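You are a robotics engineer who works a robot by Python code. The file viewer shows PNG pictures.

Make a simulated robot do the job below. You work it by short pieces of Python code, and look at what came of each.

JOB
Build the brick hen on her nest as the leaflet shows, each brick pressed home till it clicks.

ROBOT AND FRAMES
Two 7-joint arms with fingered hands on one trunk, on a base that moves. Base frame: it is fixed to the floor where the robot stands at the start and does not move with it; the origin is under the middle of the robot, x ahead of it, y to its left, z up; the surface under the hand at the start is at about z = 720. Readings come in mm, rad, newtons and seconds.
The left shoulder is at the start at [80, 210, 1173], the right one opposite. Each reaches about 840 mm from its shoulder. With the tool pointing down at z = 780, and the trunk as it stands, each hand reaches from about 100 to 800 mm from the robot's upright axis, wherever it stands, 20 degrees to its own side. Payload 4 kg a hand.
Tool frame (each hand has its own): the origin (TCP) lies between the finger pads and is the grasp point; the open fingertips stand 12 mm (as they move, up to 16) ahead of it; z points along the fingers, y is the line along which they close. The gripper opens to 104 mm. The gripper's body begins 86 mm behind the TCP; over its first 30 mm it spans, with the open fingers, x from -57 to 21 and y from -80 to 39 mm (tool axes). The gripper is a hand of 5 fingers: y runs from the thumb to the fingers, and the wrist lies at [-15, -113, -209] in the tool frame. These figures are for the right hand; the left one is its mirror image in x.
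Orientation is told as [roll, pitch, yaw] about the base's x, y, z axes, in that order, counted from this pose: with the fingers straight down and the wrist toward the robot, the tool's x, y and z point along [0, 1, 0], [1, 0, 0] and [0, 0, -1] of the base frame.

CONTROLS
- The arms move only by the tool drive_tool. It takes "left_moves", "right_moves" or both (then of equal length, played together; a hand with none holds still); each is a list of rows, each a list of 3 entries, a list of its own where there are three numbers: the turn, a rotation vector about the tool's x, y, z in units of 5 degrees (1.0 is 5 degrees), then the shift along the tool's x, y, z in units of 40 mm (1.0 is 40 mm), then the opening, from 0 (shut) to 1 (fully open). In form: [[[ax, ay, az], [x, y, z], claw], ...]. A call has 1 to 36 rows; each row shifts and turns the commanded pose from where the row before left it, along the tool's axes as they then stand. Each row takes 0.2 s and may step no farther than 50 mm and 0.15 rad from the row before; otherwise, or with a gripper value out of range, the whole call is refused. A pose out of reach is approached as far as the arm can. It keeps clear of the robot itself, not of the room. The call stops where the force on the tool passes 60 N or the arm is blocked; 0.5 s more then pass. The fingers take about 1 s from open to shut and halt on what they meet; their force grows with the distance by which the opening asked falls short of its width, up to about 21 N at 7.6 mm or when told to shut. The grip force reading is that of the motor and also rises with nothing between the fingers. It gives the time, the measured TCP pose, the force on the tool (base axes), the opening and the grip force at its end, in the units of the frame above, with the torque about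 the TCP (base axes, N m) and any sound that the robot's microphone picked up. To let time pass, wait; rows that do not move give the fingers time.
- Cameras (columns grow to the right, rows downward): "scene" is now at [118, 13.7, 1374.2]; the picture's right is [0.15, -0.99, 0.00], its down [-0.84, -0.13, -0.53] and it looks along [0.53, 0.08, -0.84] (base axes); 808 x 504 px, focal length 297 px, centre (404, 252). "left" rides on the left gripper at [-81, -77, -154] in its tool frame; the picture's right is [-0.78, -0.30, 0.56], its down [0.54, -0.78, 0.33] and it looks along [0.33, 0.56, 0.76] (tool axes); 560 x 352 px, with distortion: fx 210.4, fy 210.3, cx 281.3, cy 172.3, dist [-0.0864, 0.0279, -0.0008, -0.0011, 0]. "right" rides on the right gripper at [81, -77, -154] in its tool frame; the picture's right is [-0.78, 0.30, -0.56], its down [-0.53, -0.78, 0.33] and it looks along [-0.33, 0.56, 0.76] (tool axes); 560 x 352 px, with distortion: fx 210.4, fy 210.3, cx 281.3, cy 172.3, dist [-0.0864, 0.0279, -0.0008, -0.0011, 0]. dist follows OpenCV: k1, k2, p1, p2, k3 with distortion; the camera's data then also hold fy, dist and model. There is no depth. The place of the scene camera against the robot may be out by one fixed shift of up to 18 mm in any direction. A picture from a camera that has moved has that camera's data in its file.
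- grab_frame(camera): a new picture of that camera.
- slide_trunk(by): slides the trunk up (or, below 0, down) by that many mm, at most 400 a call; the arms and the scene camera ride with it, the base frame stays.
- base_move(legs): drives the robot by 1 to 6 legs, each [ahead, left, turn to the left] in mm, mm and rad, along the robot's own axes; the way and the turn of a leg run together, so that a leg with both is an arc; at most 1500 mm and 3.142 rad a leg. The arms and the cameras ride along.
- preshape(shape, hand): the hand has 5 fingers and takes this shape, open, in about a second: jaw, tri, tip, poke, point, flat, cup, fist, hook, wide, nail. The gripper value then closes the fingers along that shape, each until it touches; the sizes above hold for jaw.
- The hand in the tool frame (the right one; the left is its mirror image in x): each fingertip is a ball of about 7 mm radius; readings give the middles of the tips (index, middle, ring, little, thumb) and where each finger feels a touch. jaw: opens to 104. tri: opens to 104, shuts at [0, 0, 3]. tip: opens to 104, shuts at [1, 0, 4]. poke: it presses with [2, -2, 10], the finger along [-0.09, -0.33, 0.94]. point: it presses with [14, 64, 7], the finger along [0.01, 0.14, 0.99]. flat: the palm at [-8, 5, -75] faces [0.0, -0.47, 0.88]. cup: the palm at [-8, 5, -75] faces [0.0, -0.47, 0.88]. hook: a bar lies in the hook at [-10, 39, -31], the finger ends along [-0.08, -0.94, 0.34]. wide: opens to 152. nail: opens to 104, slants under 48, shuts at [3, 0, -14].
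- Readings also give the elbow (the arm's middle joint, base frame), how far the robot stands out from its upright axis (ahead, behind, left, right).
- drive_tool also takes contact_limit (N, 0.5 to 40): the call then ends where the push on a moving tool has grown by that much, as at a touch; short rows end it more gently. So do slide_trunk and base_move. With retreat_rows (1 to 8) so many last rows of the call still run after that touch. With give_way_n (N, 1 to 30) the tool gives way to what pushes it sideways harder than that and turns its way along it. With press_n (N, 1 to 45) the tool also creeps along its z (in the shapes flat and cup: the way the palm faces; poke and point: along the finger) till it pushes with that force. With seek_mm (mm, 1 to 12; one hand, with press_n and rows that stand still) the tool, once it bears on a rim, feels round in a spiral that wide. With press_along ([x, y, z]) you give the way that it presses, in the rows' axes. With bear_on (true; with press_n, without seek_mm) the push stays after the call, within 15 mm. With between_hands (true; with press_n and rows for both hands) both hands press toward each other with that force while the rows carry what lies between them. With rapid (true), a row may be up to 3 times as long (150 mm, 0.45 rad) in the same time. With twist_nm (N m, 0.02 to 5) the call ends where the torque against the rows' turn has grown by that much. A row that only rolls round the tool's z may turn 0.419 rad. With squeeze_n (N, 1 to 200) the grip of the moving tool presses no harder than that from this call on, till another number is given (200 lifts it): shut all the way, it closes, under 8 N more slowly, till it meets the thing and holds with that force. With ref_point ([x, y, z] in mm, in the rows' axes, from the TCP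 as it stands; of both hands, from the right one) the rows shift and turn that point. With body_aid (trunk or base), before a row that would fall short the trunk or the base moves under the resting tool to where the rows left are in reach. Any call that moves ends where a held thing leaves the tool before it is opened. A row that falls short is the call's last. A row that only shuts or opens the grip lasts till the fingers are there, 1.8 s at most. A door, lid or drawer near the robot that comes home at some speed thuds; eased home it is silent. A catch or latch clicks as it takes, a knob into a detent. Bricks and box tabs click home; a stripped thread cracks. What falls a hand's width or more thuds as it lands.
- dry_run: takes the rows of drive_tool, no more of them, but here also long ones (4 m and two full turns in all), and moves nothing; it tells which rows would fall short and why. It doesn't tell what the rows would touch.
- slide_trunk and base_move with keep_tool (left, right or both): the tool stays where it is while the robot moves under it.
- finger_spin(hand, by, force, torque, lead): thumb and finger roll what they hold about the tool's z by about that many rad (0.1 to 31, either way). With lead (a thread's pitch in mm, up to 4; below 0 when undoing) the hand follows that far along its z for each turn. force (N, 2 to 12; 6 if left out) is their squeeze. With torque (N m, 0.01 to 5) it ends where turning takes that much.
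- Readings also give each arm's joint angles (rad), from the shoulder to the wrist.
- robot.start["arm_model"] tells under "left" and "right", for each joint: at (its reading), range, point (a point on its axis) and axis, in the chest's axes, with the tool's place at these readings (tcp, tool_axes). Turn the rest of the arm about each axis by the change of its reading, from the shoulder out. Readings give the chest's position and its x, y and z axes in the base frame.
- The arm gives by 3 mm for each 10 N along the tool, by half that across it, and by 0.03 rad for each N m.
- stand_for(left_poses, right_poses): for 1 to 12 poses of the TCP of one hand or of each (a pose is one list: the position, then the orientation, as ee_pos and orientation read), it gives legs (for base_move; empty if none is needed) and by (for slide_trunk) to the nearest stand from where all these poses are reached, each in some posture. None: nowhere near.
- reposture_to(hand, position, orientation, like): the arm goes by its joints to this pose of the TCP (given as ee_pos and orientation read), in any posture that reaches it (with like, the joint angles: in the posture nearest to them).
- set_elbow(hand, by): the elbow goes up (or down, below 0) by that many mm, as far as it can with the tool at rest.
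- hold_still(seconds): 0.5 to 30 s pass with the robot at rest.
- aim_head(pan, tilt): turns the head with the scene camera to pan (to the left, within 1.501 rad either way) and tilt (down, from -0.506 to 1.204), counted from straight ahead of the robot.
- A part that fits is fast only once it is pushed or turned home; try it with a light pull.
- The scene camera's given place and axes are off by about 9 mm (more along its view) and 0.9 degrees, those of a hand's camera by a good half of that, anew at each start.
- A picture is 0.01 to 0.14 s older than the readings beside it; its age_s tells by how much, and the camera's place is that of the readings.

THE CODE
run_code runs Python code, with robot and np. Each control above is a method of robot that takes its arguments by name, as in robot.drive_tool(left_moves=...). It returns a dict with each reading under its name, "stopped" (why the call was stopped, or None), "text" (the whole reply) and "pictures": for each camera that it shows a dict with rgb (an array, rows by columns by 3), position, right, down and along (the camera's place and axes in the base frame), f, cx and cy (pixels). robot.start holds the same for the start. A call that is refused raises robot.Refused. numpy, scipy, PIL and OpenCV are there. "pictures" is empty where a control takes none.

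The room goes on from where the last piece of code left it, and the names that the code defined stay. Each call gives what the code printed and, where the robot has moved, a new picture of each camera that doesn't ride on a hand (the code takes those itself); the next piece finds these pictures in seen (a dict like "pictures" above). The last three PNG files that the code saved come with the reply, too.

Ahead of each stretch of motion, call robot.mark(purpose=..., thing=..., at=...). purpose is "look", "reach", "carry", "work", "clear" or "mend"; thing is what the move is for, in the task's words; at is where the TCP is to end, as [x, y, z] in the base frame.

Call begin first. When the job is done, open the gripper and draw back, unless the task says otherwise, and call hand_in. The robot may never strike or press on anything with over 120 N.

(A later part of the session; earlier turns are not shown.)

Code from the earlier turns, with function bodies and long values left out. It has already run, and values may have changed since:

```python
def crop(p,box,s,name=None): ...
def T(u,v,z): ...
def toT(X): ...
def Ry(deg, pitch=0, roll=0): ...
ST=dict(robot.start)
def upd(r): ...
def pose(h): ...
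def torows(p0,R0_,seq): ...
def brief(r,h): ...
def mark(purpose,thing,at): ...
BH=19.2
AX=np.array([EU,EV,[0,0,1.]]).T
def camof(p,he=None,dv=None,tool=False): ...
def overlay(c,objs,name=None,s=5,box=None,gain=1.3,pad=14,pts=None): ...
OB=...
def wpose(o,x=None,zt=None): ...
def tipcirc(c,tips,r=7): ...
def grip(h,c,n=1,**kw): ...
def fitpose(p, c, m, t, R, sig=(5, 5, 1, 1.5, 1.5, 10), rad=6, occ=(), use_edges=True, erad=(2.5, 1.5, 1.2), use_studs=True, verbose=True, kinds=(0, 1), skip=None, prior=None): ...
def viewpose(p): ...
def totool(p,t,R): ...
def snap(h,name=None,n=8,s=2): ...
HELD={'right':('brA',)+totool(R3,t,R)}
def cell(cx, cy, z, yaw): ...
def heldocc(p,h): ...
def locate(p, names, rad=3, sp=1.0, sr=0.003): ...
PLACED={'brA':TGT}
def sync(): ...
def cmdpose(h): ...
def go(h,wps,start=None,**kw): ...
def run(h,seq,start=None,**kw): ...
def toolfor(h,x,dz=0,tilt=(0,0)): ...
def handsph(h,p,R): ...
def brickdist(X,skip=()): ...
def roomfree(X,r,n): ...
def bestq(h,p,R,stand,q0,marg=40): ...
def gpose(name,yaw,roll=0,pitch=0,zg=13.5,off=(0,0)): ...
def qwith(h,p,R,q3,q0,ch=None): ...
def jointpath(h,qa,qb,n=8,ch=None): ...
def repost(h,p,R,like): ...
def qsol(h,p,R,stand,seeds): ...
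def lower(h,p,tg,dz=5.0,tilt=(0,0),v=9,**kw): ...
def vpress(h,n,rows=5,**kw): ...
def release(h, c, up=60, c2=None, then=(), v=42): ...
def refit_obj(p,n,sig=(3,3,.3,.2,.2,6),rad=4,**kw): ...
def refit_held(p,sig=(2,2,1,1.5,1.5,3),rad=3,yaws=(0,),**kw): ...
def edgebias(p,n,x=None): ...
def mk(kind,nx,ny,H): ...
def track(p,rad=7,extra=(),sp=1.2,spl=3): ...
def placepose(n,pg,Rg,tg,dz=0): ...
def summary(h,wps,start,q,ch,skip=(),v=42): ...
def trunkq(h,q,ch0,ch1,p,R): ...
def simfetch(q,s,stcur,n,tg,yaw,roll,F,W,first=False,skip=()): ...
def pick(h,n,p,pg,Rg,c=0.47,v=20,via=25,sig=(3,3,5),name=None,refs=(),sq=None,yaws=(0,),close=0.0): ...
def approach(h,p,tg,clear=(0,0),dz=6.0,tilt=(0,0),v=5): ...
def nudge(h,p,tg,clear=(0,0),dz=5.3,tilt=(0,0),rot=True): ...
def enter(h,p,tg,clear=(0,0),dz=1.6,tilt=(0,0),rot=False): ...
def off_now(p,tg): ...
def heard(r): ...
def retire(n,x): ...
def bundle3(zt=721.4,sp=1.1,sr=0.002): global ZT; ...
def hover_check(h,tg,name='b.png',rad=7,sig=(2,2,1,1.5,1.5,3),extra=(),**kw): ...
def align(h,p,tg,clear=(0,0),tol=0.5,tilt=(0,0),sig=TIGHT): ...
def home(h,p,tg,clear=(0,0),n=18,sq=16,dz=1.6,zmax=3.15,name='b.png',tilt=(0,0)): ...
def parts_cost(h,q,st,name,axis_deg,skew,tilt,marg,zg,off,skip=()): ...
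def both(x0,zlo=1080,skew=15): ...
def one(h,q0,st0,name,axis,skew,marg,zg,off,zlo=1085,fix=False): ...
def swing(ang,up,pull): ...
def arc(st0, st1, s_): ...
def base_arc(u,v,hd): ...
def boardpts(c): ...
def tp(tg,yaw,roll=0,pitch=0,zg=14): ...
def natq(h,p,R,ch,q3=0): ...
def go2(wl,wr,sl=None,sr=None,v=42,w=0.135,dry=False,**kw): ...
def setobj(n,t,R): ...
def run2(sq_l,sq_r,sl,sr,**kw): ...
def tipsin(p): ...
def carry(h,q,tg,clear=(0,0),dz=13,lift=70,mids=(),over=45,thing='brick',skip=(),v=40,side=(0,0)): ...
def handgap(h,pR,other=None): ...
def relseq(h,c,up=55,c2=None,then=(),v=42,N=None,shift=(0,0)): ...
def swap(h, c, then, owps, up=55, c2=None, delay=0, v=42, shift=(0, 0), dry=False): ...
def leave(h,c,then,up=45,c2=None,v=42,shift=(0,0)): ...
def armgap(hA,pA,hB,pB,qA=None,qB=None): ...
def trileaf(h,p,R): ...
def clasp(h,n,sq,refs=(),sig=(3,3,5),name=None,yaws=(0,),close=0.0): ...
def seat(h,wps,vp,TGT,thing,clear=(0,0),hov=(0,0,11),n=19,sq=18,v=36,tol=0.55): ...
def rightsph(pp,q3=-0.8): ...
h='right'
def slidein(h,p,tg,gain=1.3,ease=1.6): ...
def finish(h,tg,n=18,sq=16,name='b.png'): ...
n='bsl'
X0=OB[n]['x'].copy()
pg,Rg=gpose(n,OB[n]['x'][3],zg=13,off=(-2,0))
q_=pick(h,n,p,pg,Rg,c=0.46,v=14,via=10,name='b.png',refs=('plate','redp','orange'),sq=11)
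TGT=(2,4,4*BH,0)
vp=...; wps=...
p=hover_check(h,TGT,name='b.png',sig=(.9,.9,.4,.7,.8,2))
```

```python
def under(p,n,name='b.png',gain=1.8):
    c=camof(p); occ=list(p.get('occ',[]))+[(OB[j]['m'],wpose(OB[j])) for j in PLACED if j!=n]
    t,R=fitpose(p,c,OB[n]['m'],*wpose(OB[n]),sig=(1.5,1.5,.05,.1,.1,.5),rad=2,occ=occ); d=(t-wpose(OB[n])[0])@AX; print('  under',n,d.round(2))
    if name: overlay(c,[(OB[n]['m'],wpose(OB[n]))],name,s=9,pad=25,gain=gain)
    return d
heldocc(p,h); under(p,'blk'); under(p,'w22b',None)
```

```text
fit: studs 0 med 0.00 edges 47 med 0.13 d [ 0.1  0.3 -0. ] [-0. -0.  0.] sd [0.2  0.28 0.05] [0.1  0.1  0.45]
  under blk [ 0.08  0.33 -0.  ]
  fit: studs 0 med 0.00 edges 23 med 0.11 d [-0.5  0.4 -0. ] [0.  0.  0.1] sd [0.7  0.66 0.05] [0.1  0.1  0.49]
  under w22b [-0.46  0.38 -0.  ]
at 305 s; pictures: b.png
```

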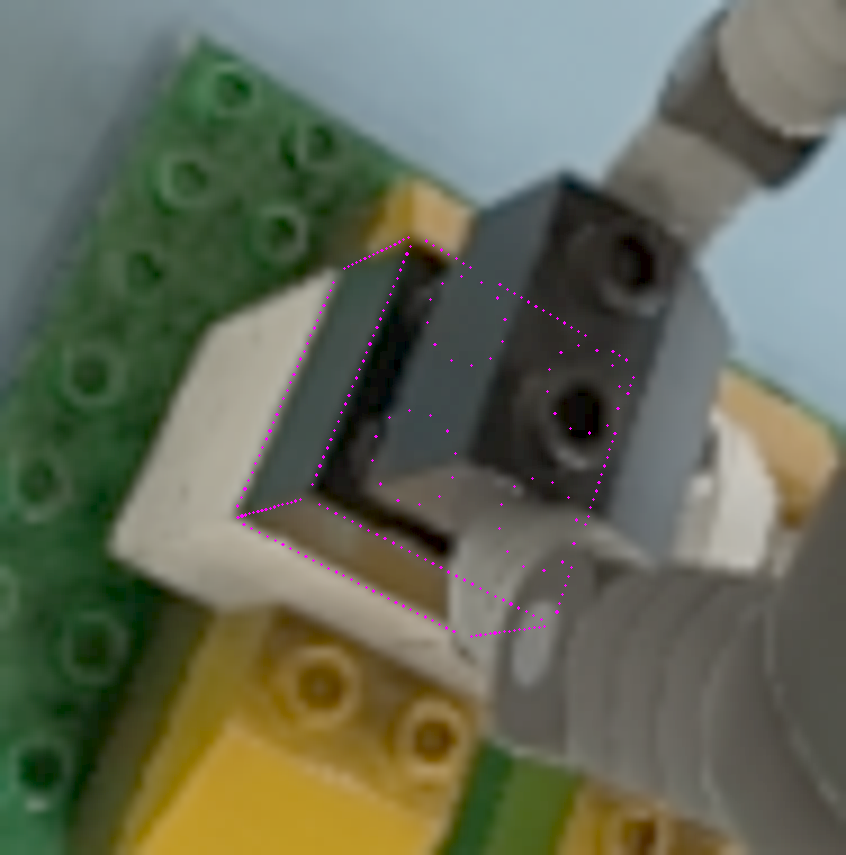

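```python
p=align(h,p,TGT,clear=(0,0.5),tol=0.55)
mark('work','black slope',toolfor(h,cell(*TGT))[0])
p,ok=home(h,p,TGT,clear=(0,1.0),n=18,sq=16); tipsin(p)
```

```text
t 305.0 stopped None right T [133.8 116.7 827.6] ori [ 0.17  0.06 -0.24] F [-0.1, 0.2, 0.3] M [0.0, 0.03, 0.01] w 28.9 gf 11.1 elbow [443. -36. 970.] q [-0.73  0.56 -0.7   1.31 -0.29 -1.62  1.35]
   > right_touch: [[1.1, 14.3, 4.0], -, -, -, [-0.4, -17.0, 2.8]]
   > right joints allow a turn about the tool's z of: [1.571, -3.142]
   err [-1.1 -1.9  1. ] [0.01 0.24 0.24]
  plate [184.3  116.07   0.     0.57] moved [-0.58 -0.97 -0.17] {'plate': 23, 'y1': 2} med 0.08 dv [ 0.1  0.2 -0.8] [-0.13 -0.07  0.  ]
  fit: studs 2 med 0.09 edges 107 med 0.13 d [-0.1 -0.   0.1] [-0.   0.1  0.1] sd [0.19 0.21 0.26] [0.39 0.39 0.49]
  held bsl in tool [-1.89 -1.62 15.98] world T [135.8 115.1 810.8] rpy [-0.14  0.26  0.56]
  OFF target (u,v,z) [-0.53 -0.46  6.21] rot [-0.15  0.26 -0.01]
  nudge [ 0.53  0.66 -0.71] F [0.6, 0.2, 0.0]
  plate [184.12 117.35   0.     0.61] moved [-0.17  1.28  0.04] {'plate': 23, 'y1': 2} med 0.07 dv [ 0.  -0.2 -0.6] [-0.11 -0.13 -0.  ]
  fit: studs 2 med 0.22 edges 101 med 0.16 d [-0.1 -0.1  0.1] [ 0.1  0.2 -0.1] sd [0.19 0.21 0.26] [0.4 0.4 0.5]
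  held bsl in tool [-1.83 -1.71 15.93] world T [135.4 117.7 810.4] rpy [-0.07  0.38  0.44]
  OFF target (u,v,z) [-0.73  0.84  5.79] rot [-0.08  0.38 -0.17]
  nudge [ 0.73 -0.64 -0.29] F [0.9, -0.8, 0.0]
  plate [184.2  116.57   0.     0.66] moved [ 0.07 -0.78  0.05] {'plate': 23, 'y1': 2} med 0.09 dv [-0.   0.1 -0.6] [-0.14 -0.16  0.  ]
  fit: studs 2 med 0.11 edges 106 med 0.17 d [-0.1  0.   0.1] [-0.1 -0.   0.1] sd [0.19 0.21 0.26] [0.39 0.38 0.48]
  held bsl in tool [-1.76 -1.71 15.82] world T [136.5 116.6 809.5] rpy [-0.17  0.33  0.52]
  OFF target (u,v,z) [0.25 0.61 4.91] rot [-0.17  0.33 -0.14]
t 306.6 stopped None right T [134.7 118.6 823. ] ori [ 0.17  0.06 -0.24] F [-0.4, -1.2, 0.9] M [-0.04, -0.01, 0.0] w 28.9 gf 11.3 elbow [441. -38. 964.] q [-0.73  0.55 -0.7   1.31 -0.29 -1.61  1.35]
   > right_touch: [[1.4, 14.2, 3.7], -, -, -, [0.7, -17.0, 3.0]]
   > right joints allow a turn about the tool's z of: [1.571, -3.142]
  plate [184.11 116.97   0.     0.64] moved [-0.09  0.4  -0.02] {'plate': 23, 'y1': 2, 'wsl': 1} med 0.07 dv [ 0.  -0.1 -0.2] [-0.13 -0.16 -0.  ]
  fit: studs 2 med 0.10 edges 106 med 0.11 d [-0.1  0.   0.1] [ 0.1 -1.2 -0.5] sd [0.22 0.25 0.33] [0.45 0.44 0.48]
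  held bsl in tool [-1.64 -1.66 15.71] world T [136.3 116.8 807.1] rpy [-0.11 -0.85  0.06]
  OFF target (u,v,z) [0.23 0.37 2.58] rot [-0.1  -0.85 -0.58]
t 307.9 stopped None right T [134.3 118.2 817.2] ori [ 0.63 -0.29 -0.13] F [-1.2, -1.7, 17.0] M [0.01, 0.06, 0.02] w 29.2 gf 16.4 elbow [442. -38. 964.] q [-0.73  0.55 -0.7   1.29 -0.3  -1.58  1.36]
   > right_touch: [[-0.1, 15.0, 3.0], -, -, -, [0.3, -16.8, 1.7]]
   > right joints allow a turn about the tool's z of: [1.396, -3.142]
   > heard: click
   tips [[0.3, 17.7, 3.3], [-7.9, -3.2, -59.9], [0.5, -21.9, 2.4]]
  plate [184.5  116.46   0.     0.59] moved [ 0.39 -0.51 -0.06] {'plate': 23, 'y1': 1, 'wsl': 1} med 0.08 dv [-0.1  0.1 -0.3] [-0.06 -0.06  0.  ]
  fit: studs 2 med 0.07 edges 79 med 0.12 d [ 1.2 -0.   2.1] [-0.2 -0.3  0.3] sd [0.63 0.74 1.08] [0.77 0.6  0.64]
  held bsl in tool [-2.85 -1.68 13.55] world T [136.9 116.7 803.3] rpy [ 0.14 -0.6   0.51]
  OFF target (u,v,z) [ 0.44  0.7  -1.29] rot [ 0.15 -0.6  -0.08]
CLICK
  tips in brick [[-2.7, 19.4, 10.3], [6.5, -1.7, 73.3], [-3.3, -20.2, 11.2]]
at 308 s; pictures: scene, b.png
```

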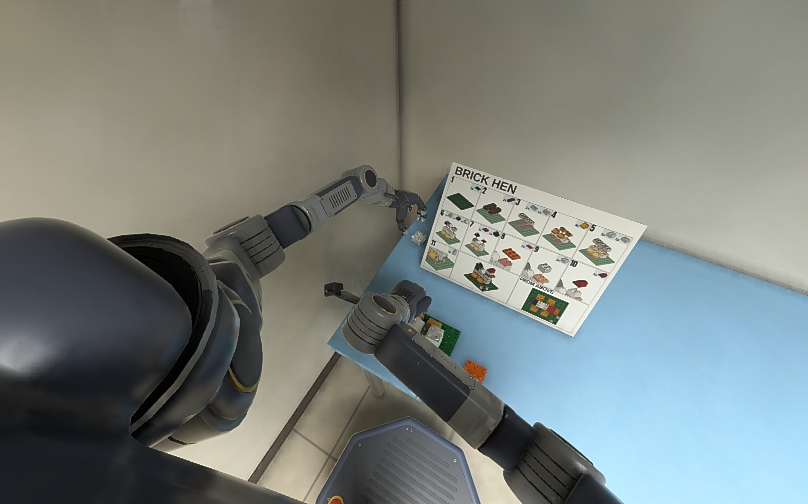

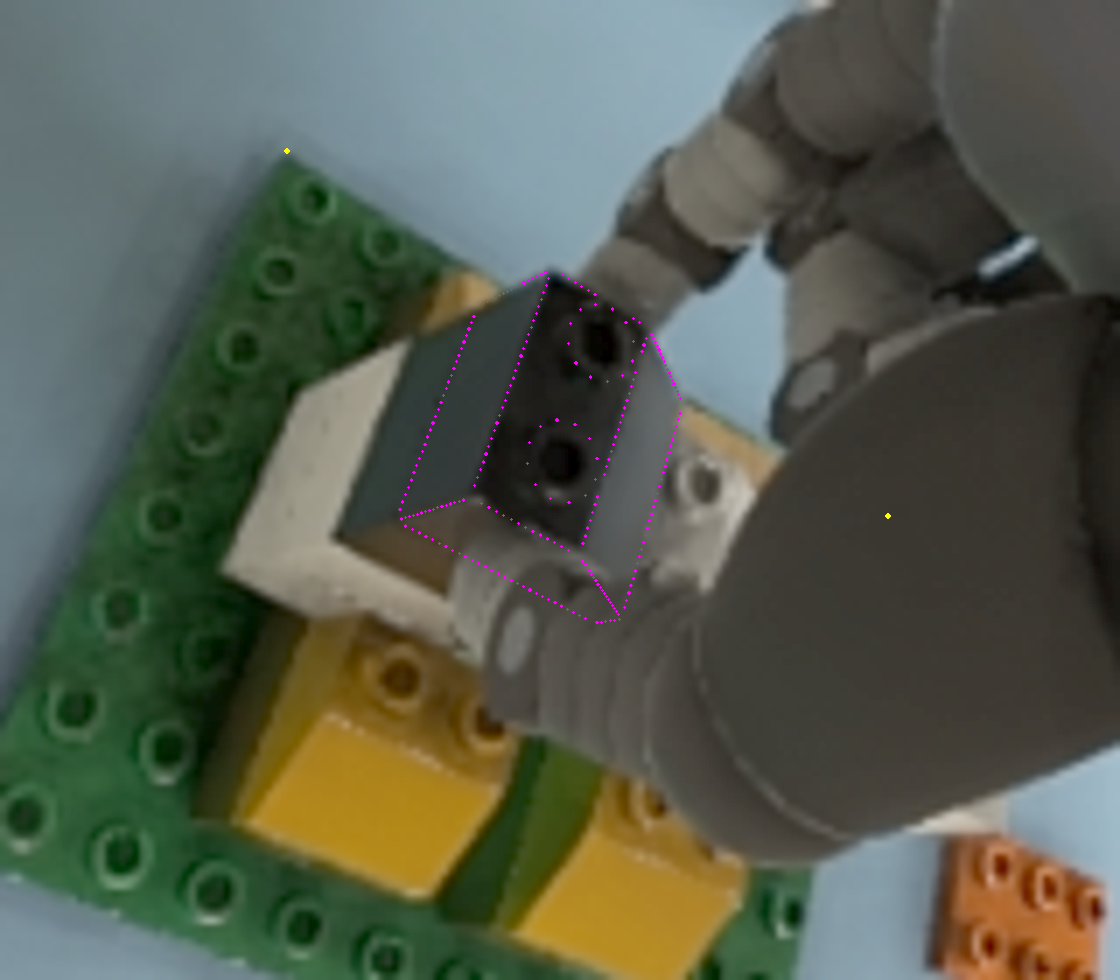

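```python
PLACED['bsl']=TGT; sync()
n='redp'
for dy in (0,90):
    pg,Rg=gpose(n,OB[n]['x'][3]+dy,zg=7.6)
    s,sq=relseq('right',0.44,42,None,[(T(270,70,865),Ry((OB[n]['x'][3]+dy)*.7),.45),(pg+AX@[2,-2,70],Rg,.45),(pg+[0,0,24],Rg,.45),(pg,Rg,.45)])
    X,r=handsph('right',pg,Rg); bd,who=brickdist(X,(n,)); print([(i,round(float(x)),w) for i,(x,w) in enumerate(zip(bd-r,who)) if x<25])
    print(robot.dry_run(right_moves=torows(*s,sq))['text'][:100])
```

```text
err 0 leaf 186 wall 249 brick 9 body 38 lim 0.05(j6) step 0.12 q [-0.6   0.06 -0.65  1.5  -0.6  -1.68  1.75] el [ 538. -146.  928.]
[(0, 17, 'orange'), (1, 21, 'plate'), (2, 9, 'orange'), (3, 24, 'orange')]
every row is in reach
right fingertips at the last pose, as now bent (base frame): [[372.0, 131.0, 7
    err 0 leaf 186 wall 249 brick 15 body 49 lim 0.32(j6) step 0.30 q [-0.2  -0.27 -0.34  1.75  0.28 -0.94 -0.64] el [ 556. -250.  945.]
[(0, 6, 'plate'), (2, 4, 'plate'), (3, 22, 'w24'), (6, 21, 'w22a')]
every row is in reach
right fingertips at the last pose, as now bent (base frame): [[374.0, 156.0, 7
at 308 s; pictures: scene
```

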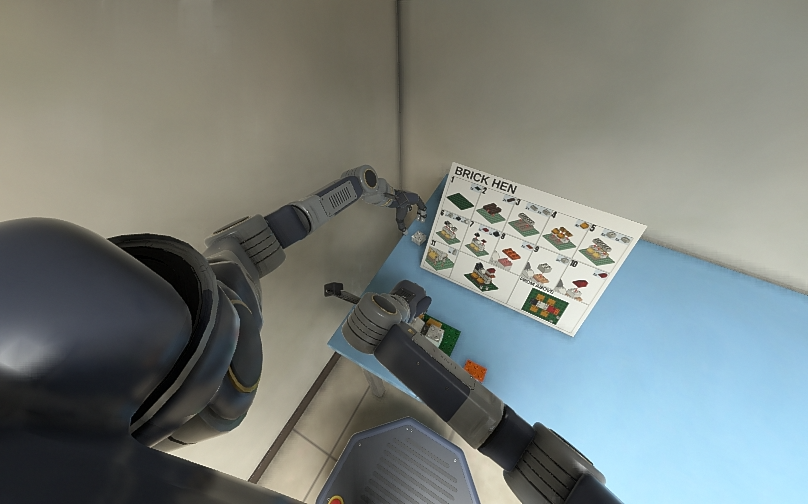

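```python
pg,Rg=gpose(n,OB[n]['x'][3],zg=7.6)
mark('reach','red 2x2 plate',pg)
leave('right',0.44,[(T(262,75,862),Ry(0),.45),(pg+AX@[0,4,70],Ry(-18),.45),(pg+[0,0,20],Rg,.44)],up=40)
p=snap('right','a.png'); track(p,4); locate(p,['plate','orange','y4','y1','w22a'],rad=4,sp=1.5); refit_obj(p,n,rad=4)
vp=viewpose(p); overlay(camof(p),[(OB[n]['m'],wpose(OB[n]))],'b.png',s=8,pad=40,gain=1.3,pts=tipcirc(camof(p),p['tips']@vp[1].T+vp[0])); print(toT(vp[0]),p['tips'][[0,4]])
```

```text
err 0 leaf 186 wall 249 brick 27 body 41 lim 0.26(j6) step 0.17 q [-0.53  0.07 -0.72  1.56 -0.59 -1.74  1.72] el [ 538. -143.  928.]
t 310.8 stopped None right T [297.   54.6 750.9] ori [  0.29  -0.4  -30.32] F [-0.4, -0.3, 0.1] M [0.01, 0.02, -0.01] w 46.3 gf 0.1 elbow [ 540. -143.  929.] q [-0.52  0.06 -0.74  1.57 -0.61 -1.73  1.73]
   > right joints allow a turn about the tool's z of: [0.524, -5.236]
  plate [184.23 116.4    0.     0.46] moved [-0.27 -0.06 -0.13] {'plate': 15, 'y1': 2, 'y4': 2, 'w23b': 2, 'wsl': 2, 'w22a': 4} med 0.12 dv [0.  0.  0.6] [ 0.   -0.13 -0.  ]
{'plate': 15, 'orange': 5, 'y4': 2, 'y1': 2, 'w22a': 4}
{'plate': 15, 'orange': 5, 'y4': 2, 'y1': 2, 'w22a': 4}
  located: n 28 med 0.10 dv [0.1 0.2 0.2] [-0.18 -0.02  0.01]
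  fit: studs 4 med 0.10 edges 82 med 0.26 d [ 0.   0.2 -0. ] [-0.   0.   0.5] sd [0.18 0.16 0.29] [0.2  0.2  0.54]
   redp [297.3  52.9   0.  -29.8] was [297.2  52.8   0.  -30.3]
[297.1  54.7 751.1] [[  0.   30.4   3.4]
 [ -0.5 -31.3   3.4]]
at 311 s; pictures: scene, a.png, b.png
```

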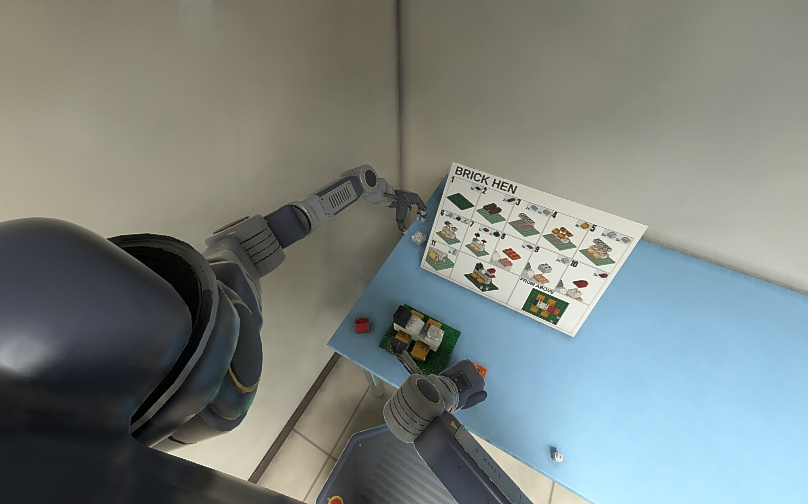

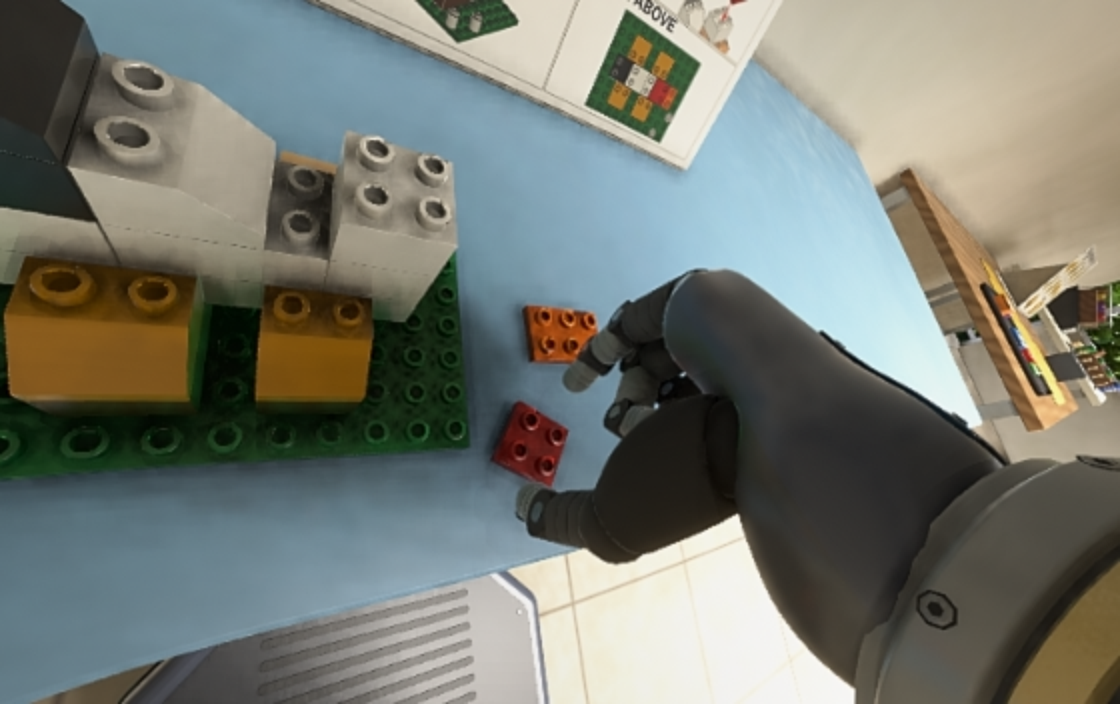

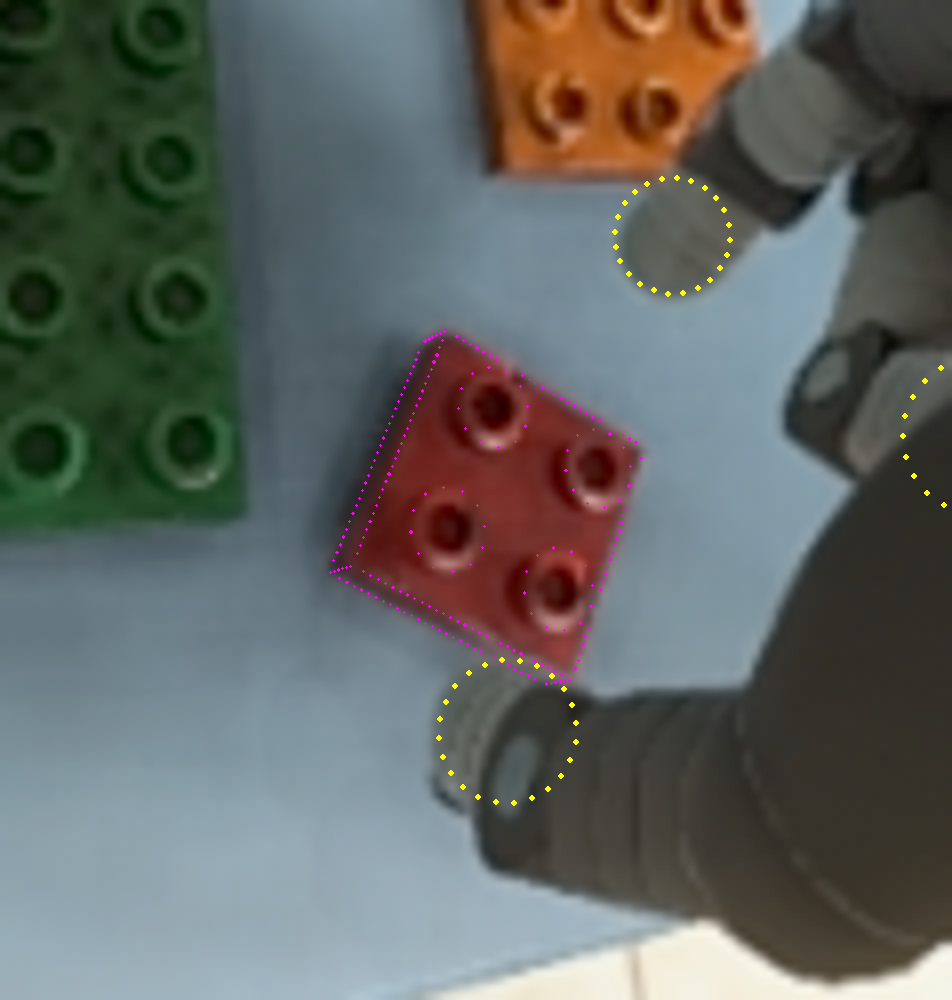

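```python
X0=OB[n]['x'].copy(); pg,Rg=gpose(n,OB[n]['x'][3],zg=7.0,off=(0,1.0))
go(h,[(pg+[0,0,7],Rg,.42),(pg,Rg,.41)],start=vp,v=10)
p=snap('right'); locate(p,['plate','orange','y4','y1','w22a','redp'],rad=3,sp=1.2); vp=viewpose(p); t,R=wpose(OB[n]); print(((p['tips']@vp[1].T+vp[0]-t)@R)[[0,4]].round(1))
```

```text
t 311.8 stopped None right T [298.1  53.4 732.2] ori [  0.    -0.06 -29.98] F [-0.7, 0.0, 3.2] M [-0.04, -0.09, -0.03] w 41.2 gf 0.1 elbow [ 540. -149.  930.] q [-0.51  0.05 -0.74  1.51 -0.6  -1.68  1.75]
   > right_touch: [[2.7, 30.9, 11.4], -, -, -, -]
   > right joints allow a turn about the tool's z of: [0.698, -5.236]
   err [ 0.3 -0.4  0.8] [-0.06 -0.    0.15]
{'plate': 16, 'orange': 5, 'y4': 2, 'y1': 2, 'w22a': 4, 'redp': 4}
{'plate': 16, 'orange': 5, 'y4': 2, 'y1': 2, 'w22a': 4, 'redp': 4}
  located: n 33 med 0.11 dv [-0.3  0.1  0.2] [-0.27 -0.04  0.11]
[[  0.2  28.8   6.2]
 [  0.1 -27.8   8. ]]
at 312 s; pictures: scene
```

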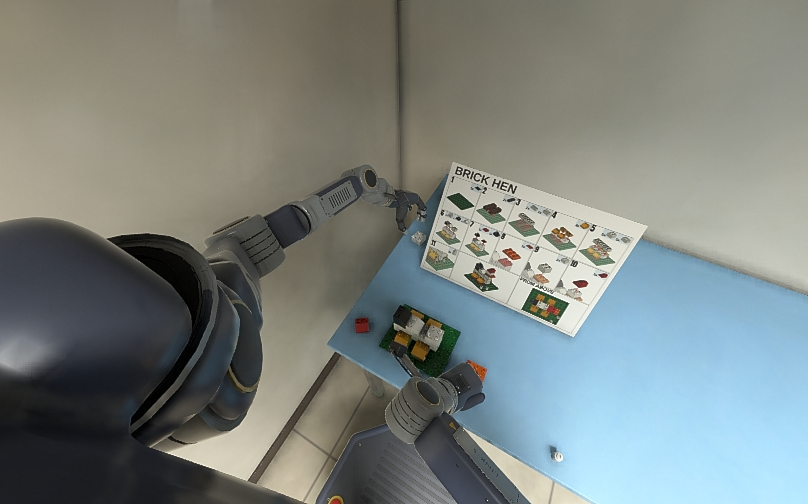

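```python
q_=clasp(h,n,9,refs=('plate','orange','y4','y1','w22a'),name='b.png')
```

```text
t 312.5 stopped None right T [297.2  54.2 733. ] ori [  0.11  -0.17 -29.92] F [1.7, -1.5, 4.2] M [-0.08, -0.08, -0.02] w 24.2 gf 1.0 elbow [ 540. -149.  930.] q [-0.51  0.05 -0.74  1.51 -0.61 -1.68  1.75]
   > right_touch: [[2.2, 22.9, 12.3], -, -, -, [-0.5, -14.4, 6.9]]
   > right joints allow a turn about the tool's z of: [0.698, -5.236]
   tips [[-0.8, 22.0, 5.4], [-8.3, -4.3, -47.2], [-25.4, -7.1, -54.3], [-36.2, -8.3, -61.6], [0.1, -21.3, 2.8]]
{'plate': 16, 'orange': 5, 'y4': 2, 'y1': 2, 'w22a': 4}
{'plate': 16, 'orange': 5, 'y4': 2, 'y1': 2, 'w22a': 4}
  located: n 29 med 0.14 dv [ 0.3  0.2 -0.1] [-0.2  -0.07  0.08]
  fit: studs 4 med 0.04 edges 66 med 0.30 d [-0.   1.2  0. ] [-0.4 -0.1 -0.6] sd [0.25 0.23 0.38] [0.59 0.59 0.56]
  held redp in tool [-0.5  -0.23 11.56] world T [297.9  54.  721.4] rpy [ -0.39  -0.08 -30.44]
  tips in brick [[0.1, 22.2, 6.3], [7.9, -4.4, 58.7], [-0.4, -21.1, 8.6]]
at 312 s; pictures: scene, b.png
```

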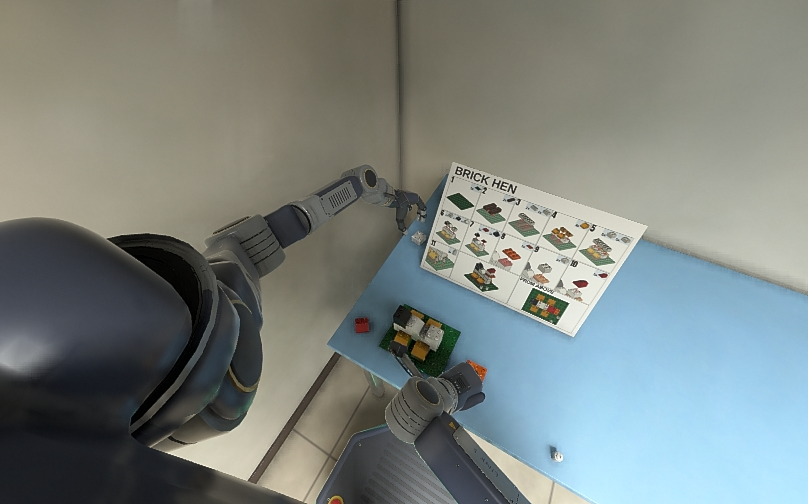

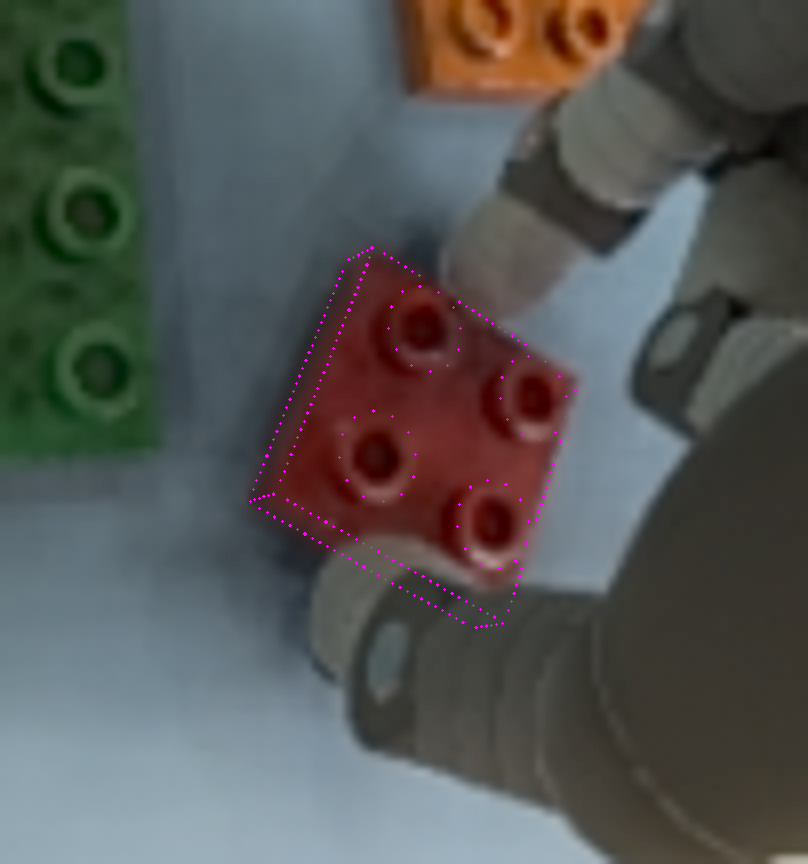

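```python
s=cmdpose(h)
run(h,[(s[0]+[0,0,0.6],s[1],0.0)]*2,start=s); print(ST['right_fingertips'])
q_=snap(h); heldocc(q_,h); locate(q_,['plate','orange','y4','y1','w22a'],rad=3,sp=1.2)
t,R=refit_held(q_,sig=(3,3,0.6,2,2,5),rad=4); tipsin(q_); overlay(camof(q_),[(OB[n]['m'],(t,R))],'b.png',s=8,pad=30,gain=1.4)
```

```text
t 313.4 stopped None right T [297.2  54.5 733.5] ori [  0.06  -0.06 -29.75] F [0.6, -0.4, 4.5] M [0.03, 0.01, -0.02] w 23.8 gf 4.8 elbow [ 538. -147.  930.] q [-0.51  0.05 -0.74  1.52 -0.6  -1.68  1.75]
   > right_touch: [[0.5, 16.1, 7.3], -, -, -, [-0.3, -14.8, 7.1]]
   > right joints allow a turn about the tool's z of: [0.698, -5.236]
[[0.3, 19.3, 3.2], [-8.1, -3.7, -52.5], [-24.9, -7.0, -59.9], [-35.7, -6.4, -65.2], [0.4, -20.2, 3.3]]
{'plate': 16, 'orange': 5, 'y4': 2, 'y1': 2, 'w22a': 4}
{'plate': 16, 'orange': 5, 'y4': 2, 'y1': 2, 'w22a': 4}
  located: n 29 med 0.13 dv [ 0.3 -0.3  0.1] [-0.2  -0.   -0.06]
  fit: studs 4 med 0.06 edges 62 med 0.34 d [-0.4 -0.8  0. ] [-0.5  0.2 -0.4] sd [0.34 0.35 0.54] [1.03 0.95 0.59]
  held redp in tool [-0.06 -1.03 11.51] world T [297.1  53.3 722.1] rpy [ -1.08   0.13 -30.79]
  tips in brick [[-0.7, 20.2, 8.6], [7.9, -3.6, 64.0], [-0.2, -19.3, 7.9]]
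at 313 s; pictures: scene, b.png
```

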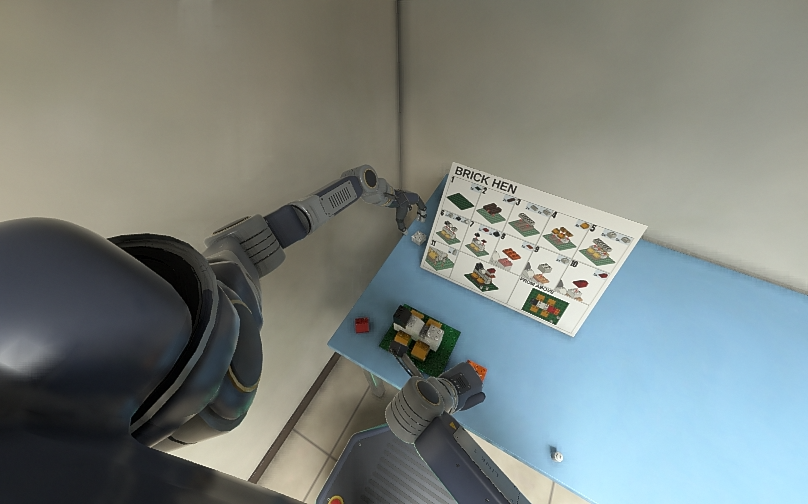

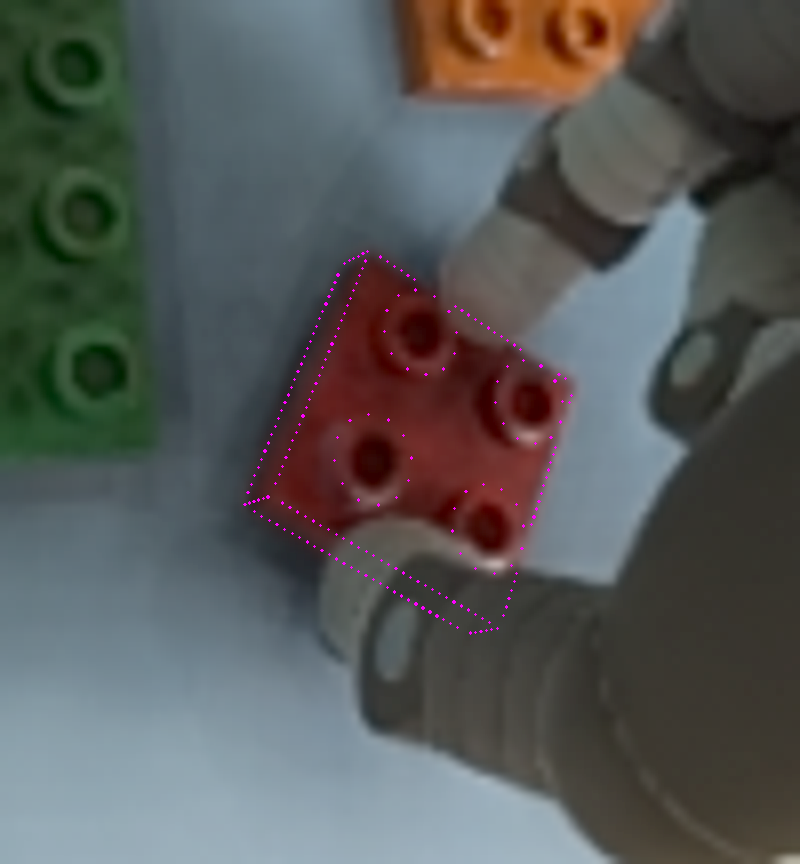

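```python
r=upd(robot.hold_still(seconds=0.5)); brief(r,h); print(r['right_fingertips']); print([l for l in r['text'].split('\n') if 'right' in l and ('squeez' in l or 'grip' in l)])
```

```text
t 313.9 stopped None right T [297.2  54.5 733.5] ori [  0.06  -0.06 -29.75] F [1.2, -0.3, 4.5] M [-0.01, 0.01, -0.01] w 23.7 gf 5.1 elbow [ 538. -147.  930.] q [-0.51  0.05 -0.74  1.52 -0.6  -1.68  1.75]
   > right_touch: [[0.2, 15.9, 6.7], -, -, -, [-0.2, -14.9, 7.2]]
[[0.3, 19.3, 3.2], [-8.1, -3.9, -54.1], [-24.9, -5.0, -60.8], [-35.7, -6.4, -65.2], [0.4, -20.2, 3.3]]
['right_gripper_force: 5.1']
at 314 s; pictures: scene
```

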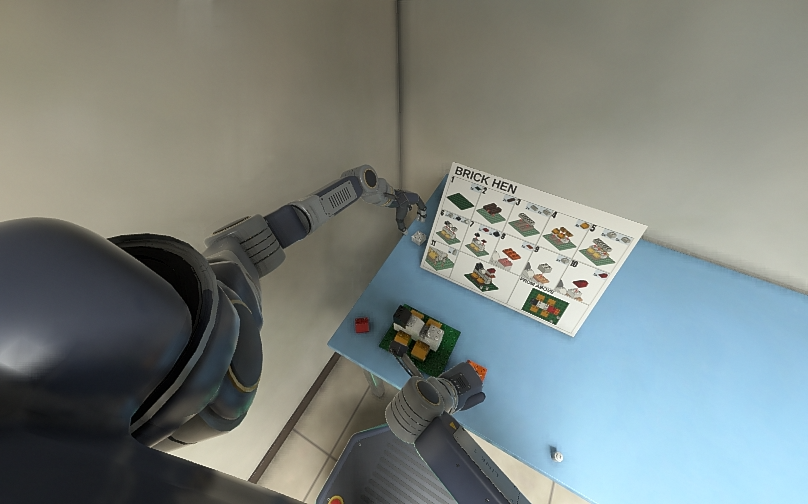

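```python
mark('mend','red 2x2 plate',pose(h)[0]-[0,0,2])
s=cmdpose(h); print('cmd',toT(s[0]))
s1=s[0]+s[1]@[0,0.6,0]
run(h,[(s[0],s[1],0.345),(s1,s[1],0.345),(s1+[0,0,-2.3],s[1],0.345)],start=s); print(ST['right_fingertips'])
p=snap(h); p['occ']=q_['occ']; locate(p,['plate','orange','y4','y1','w22a'],rad=3,sp=1.2); refit_obj(p,n,rad=3)
vp=viewpose(p); t,R=wpose(OB[n]); print(toT(vp[0]),((p['tips']@vp[1].T+vp[0]-t)@R)[[0,4]].round(1))
```

```text
cmd [297.3  51.9 731.9]
t 316.3 stopped None right T [298.2  53.5 733.1] ori [  0.11   0.   -29.98] F [0.2, -0.5, 5.3] M [-0.09, -0.1, -0.02] w 35.9 gf 0.0 elbow [ 541. -147.  928.] q [-0.51  0.04 -0.74  1.52 -0.61 -1.67  1.75]
   > right_touch: [[2.9, 27.0, 11.7], -, -, -, -]
   > right joints allow a turn about the tool's z of: [0.698, -5.236]
[[0.2, 24.7, 4.4], [-8.5, -4.0, -47.4], [-24.7, -6.7, -54.7], [-36.8, -7.4, -62.1], [0.0, -25.3, 3.1]]
{'plate': 16, 'orange': 5, 'y4': 2, 'y1': 2, 'w22a': 4}
{'plate': 16, 'orange': 5, 'y4': 2, 'y1': 2, 'w22a': 4}
  located: n 29 med 0.12 dv [ 0.2  0.4 -0.6] [-0.21 -0.1   0.14]
  fit: studs 4 med 0.05 edges 71 med 0.34 d [0.1 0.8 0. ] [-0.   0.  -0.8] sd [0.19 0.17 0.29] [0.2  0.2  0.52]
   redp [297.8  53.5   0.  -30.6] was [297.3  52.9   0.  -29.8]
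[298.4  53.9 732.5] [[ -0.2  25.4   6.6]
 [  0.7 -24.6   8.1]]
at 316 s; pictures: scene
```

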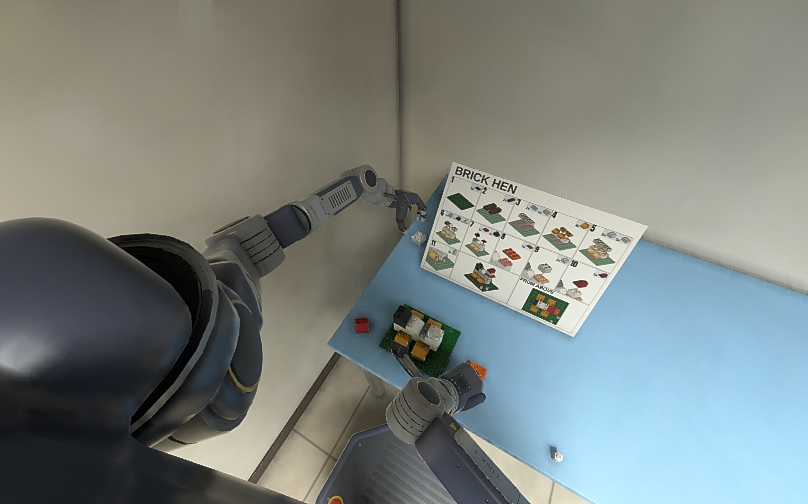

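```python
grip(h,0.0,n=2,squeeze_n=9)
q_=snap(h); HELD[h]=(n,)+totool(q_,*wpose(OB[n])); heldocc(q_,h); locate(q_,['plate','orange','y4','y1','w22a'],rad=3,sp=1.2); HELD[h]=(n,)+totool(q_,*wpose(OB[n]))
t,R=refit_held(q_,sig=(3,3,0.5,2,2,5),rad=4); tipsin(q_); overlay(camof(q_),[(OB[n]['m'],(t,R))],'b.png',s=8,pad=30,gain=1.4); print(toT(viewpose(q_)[0]))
```

```text
t 317.2 stopped None right T [298.4  55.1 732.3] ori [  0.11  -0.23 -29.86] F [1.1, -2.0, 6.1] M [-0.1, -0.07, 0.0] w 26.3 gf 4.7 elbow [ 542. -147.  928.] q [-0.51  0.04 -0.74  1.52 -0.61 -1.67  1.75]
   > right_touch: [[1.7, 18.4, 8.2], -, -, -, [0.4, -15.6, 5.6]]
   > right joints allow a turn about the tool's z of: [0.698, -5.236]
   tips [[0.3, 21.9, 3.6], [-8.5, -4.0, -47.4], [-25.9, -7.0, -56.1], [-35.5, -7.7, -63.0], [0.0, -20.2, 3.3]]
{'plate': 16, 'orange': 5, 'y4': 2, 'y1': 2, 'w22a': 4}
{'plate': 16, 'orange': 5, 'y4': 2, 'y1': 1, 'w22a': 4}
  located: n 28 med 0.13 dv [ 0.4 -0.1  0.3] [-0.18 -0.07 -0.03]
  fit: studs 4 med 0.08 edges 57 med 0.22 d [-0.4  1.7  0.2] [-1.1  0.2  0. ] sd [0.31 0.31 0.46] [1.   0.93 0.59]
  held redp in tool [ 0.49 -0.19 11.07] world T [298.3  55.1 721.5] rpy [ -1.07   0.16 -30.57]
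  tips in brick [[-0.1, 21.9, 7.9], [8.8, -4.9, 58.4], [0.7, -20.2, 7.4]]
[298.8  55.  732.6]
at 317 s; pictures: scene, b.png
```

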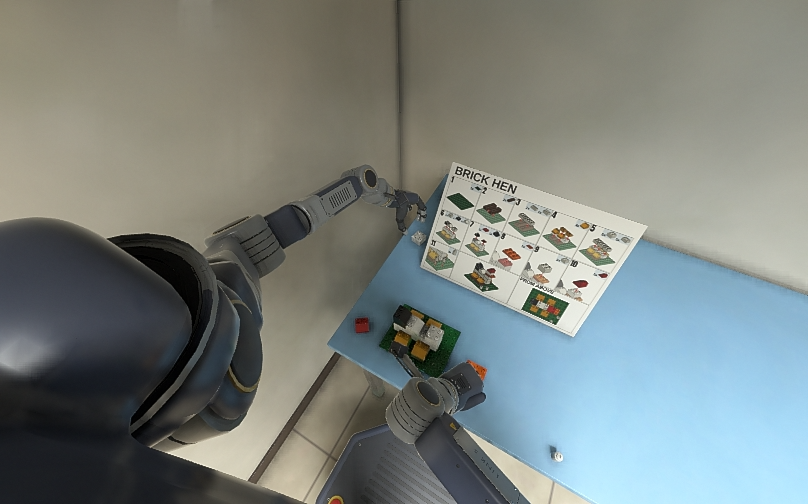

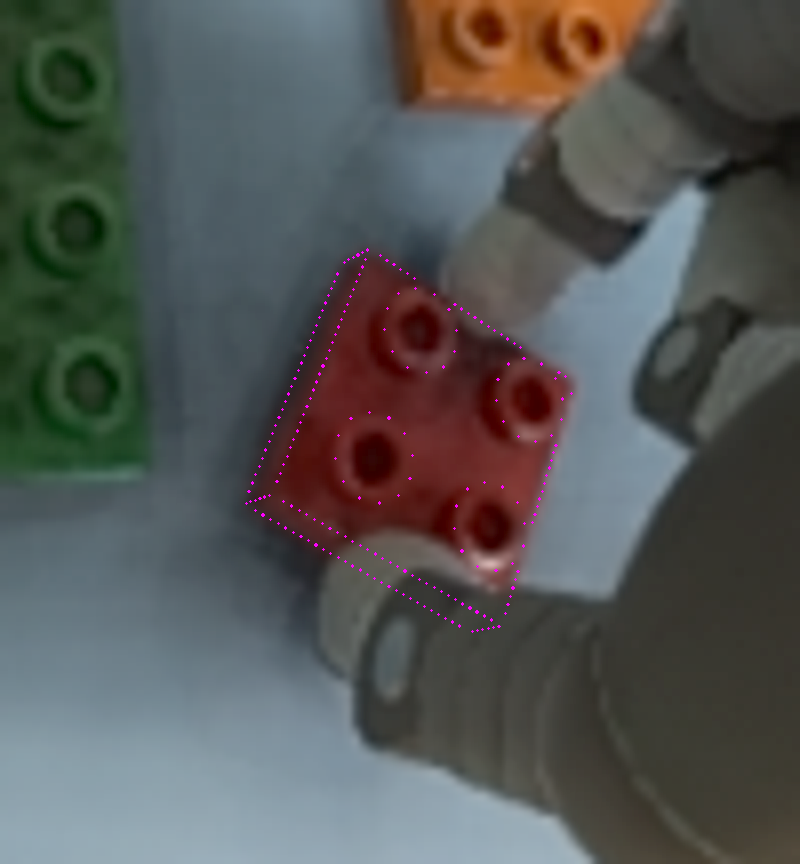

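```python
r=upd(robot.hold_still(seconds=0.5)); brief(r,h); print(r['right_fingertips'][0],r['right_fingertips'][4])
s=cmdpose(h); pa=pose(h)[0]
mark('carry','red 2x2 plate',toolfor(h,cell(7,4,4*BH,0))[0])
run(h,[(s[0]+[0,0,2],s[1],0.0),(s[0]+[0,0,4],s[1],0.0),(s[0]+[0,0,8],s[1],0.0)],start=s); print(ST['right_fingertips'][0],ST['right_fingertips'][4])
q_=snap(h); heldocc(q_,h); locate(q_,['plate','orange','y4','y1','w22a'],rad=3,sp=1.2)
t,R=refit_held(q_,sig=(1.5,1.5,1.0,4,4,5),rad=4); tipsin(q_); overlay(camof(q_),[(OB[n]['m'],(t,R))],'b.png',s=8,pad=30,gain=1.4); print(toT(viewpose(q_)[0]))
```

```text
t 317.7 stopped None right T [298.1  55.1 732.5] ori [  0.11  -0.17 -29.86] F [1.4, -1.5, 7.6] M [-0.02, -0.05, 0.01] w 23.8 gf 4.9 elbow [ 540. -148.  928.] q [-0.51  0.04 -0.74  1.52 -0.61 -1.67  1.75]
   > right_touch: [[1.0, 17.5, 7.8], -, -, -, [-0.4, -14.8, 6.4]]
[0.3, 21.9, 3.6] [0.4, -18.3, 2.8]
t 318.8 stopped None right T [298.8  52.8 736.6] ori [ -0.06   0.17 -29.86] F [0.1, -0.5, -0.2] M [-0.01, -0.04, -0.02] w 21.2 gf 8.0 elbow [ 543. -150.  926.] q [-0.51  0.04 -0.74  1.53 -0.61 -1.69  1.74]
   > right_touch: [[-3.6, 14.9, 9.4], -, -, -, [-3.3, -15.3, 8.7]]
   > right joints allow a turn about the tool's z of: [0.524, -5.236]
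[1.3, 14.9, 3.0] [0.5, -15.1, 1.6]
{'plate': 16, 'orange': 5, 'y4': 2, 'y1': 2, 'w22a': 4}
{'plate': 16, 'orange': 5, 'y4': 2, 'y1': 2, 'w22a': 4}
  located: n 29 med 0.13 dv [-0.3  0.2  0.3] [-0.16 -0.    0.06]
  fit: studs 3 med 0.35 edges 70 med 0.35 d [-1.7 -2.2 -1.3] [-0.4 -0.1  0.6] sd [0.47 0.48 0.79] [1.52 1.33 0.7 ]
  held redp in tool [ 2.21 -2.39 12.28] world T [295.4  51.9 724.7] rpy [-1.88e+00  2.00e-02 -2.99e+01]
  tips in brick [[0.9, 17.0, 9.7], [9.4, -3.1, 66.8], [1.7, -13.0, 10.3]]
[298.5  53.  736.9]
at 319 s; pictures: scene, b.png
```

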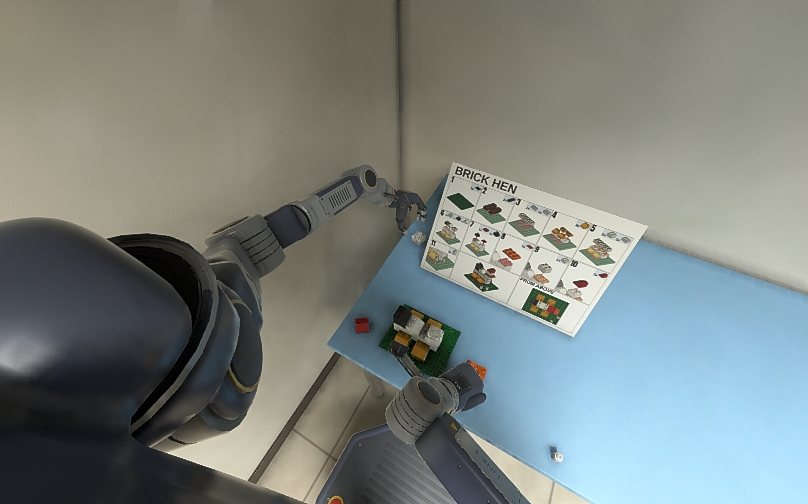

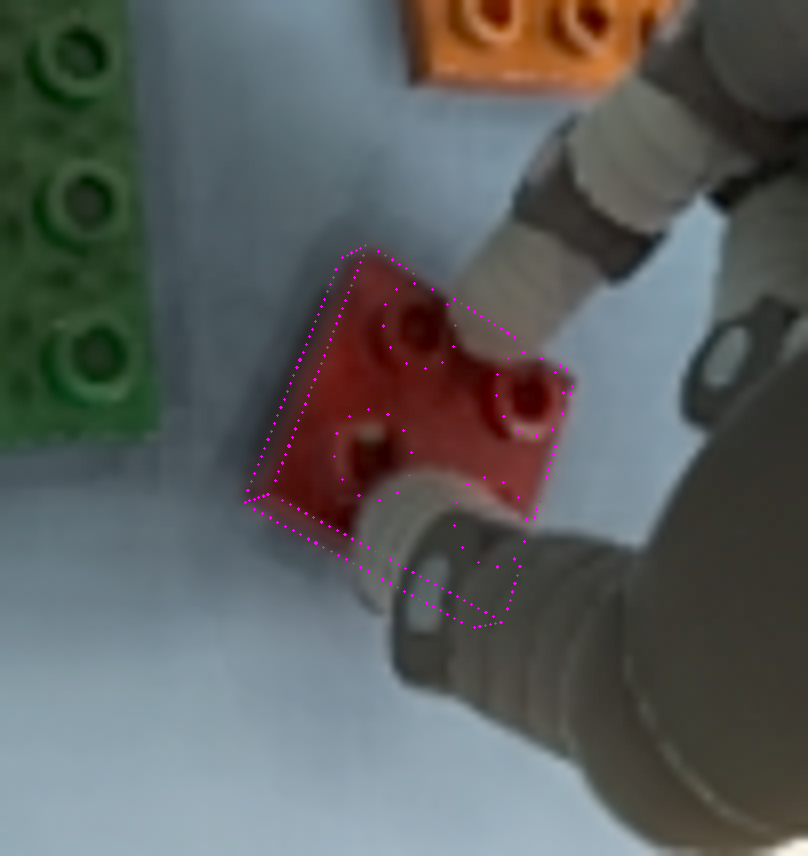

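```python
s=cmdpose(h)
run(h,[(s[0]+[0,0,3],s[1],0.0),(s[0]+[0,0,9],s[1],0.0)],start=s); print(ST['right_fingertips'][0],ST['right_fingertips'][4])
q0_=q_
q_=snap(h); heldocc(q_,h); locate(q_,['plate','orange','y4','y1','w22a'],rad=3,sp=1.2)
HELD[h]=(n,np.array([0.5,-0.8,15.4]),HELD[h][2])
t,R=refit_held(q_,sig=(1.5,1.5,1.0,4,4,5),rad=4); tipsin(q_); overlay(camof(q_),[(OB[n]['m'],(t,R))],'b.png',s=8,box=(210,160,330,280),gain=1.4); print(toT(viewpose(q_)[0]))
crop(q0_,(210,160,330,280),8,'a.png')
```

```text
t 319.6 stopped None right T [297.8  53.9 746.3] ori [ -0.06   0.23 -29.86] F [-1.1, -0.2, -0.1] M [-0.03, -0.02, 0.01] w 15.1 gf 9.1 elbow [ 540. -151.  932.] q [-0.51  0.04 -0.74  1.56 -0.61 -1.71  1.72]
   > right_touch: [[0.9, 9.5, 10.4], -, -, -, [-0.3, -11.9, 9.9]]
   > right joints allow a turn about the tool's z of: [0.524, -5.236]
[0.3, 9.3, 3.0] [0.7, -11.2, 1.5]
{'plate': 16, 'orange': 5, 'y4': 2, 'y1': 2, 'w22a': 4}
{'plate': 17, 'orange': 6, 'y4': 2, 'y1': 2, 'w22a': 4}
  located: n 31 med 0.14 dv [ 0.8 -0.7  0.2] [-0.13 -0.04  0.08]
  fit: studs 1 med 0.69 edges 68 med 0.17 d [ 0.6 -2.  -0.2] [-1.3 -0.8  1.1] sd [0.46 0.51 0.88] [1.71 1.8  0.86]
  held redp in tool [-0.09 -2.78 15.59] world T [297.3  50.6 730.9] rpy [ -3.24  -0.71 -28.76]
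  tips in brick [[-0.1, 11.4, 13.2], [9.0, -4.6, 73.3], [-0.8, -9.1, 13.7]]
[298.6  53.2 746.5]
at 320 s; pictures: scene, b.png, a.png
```

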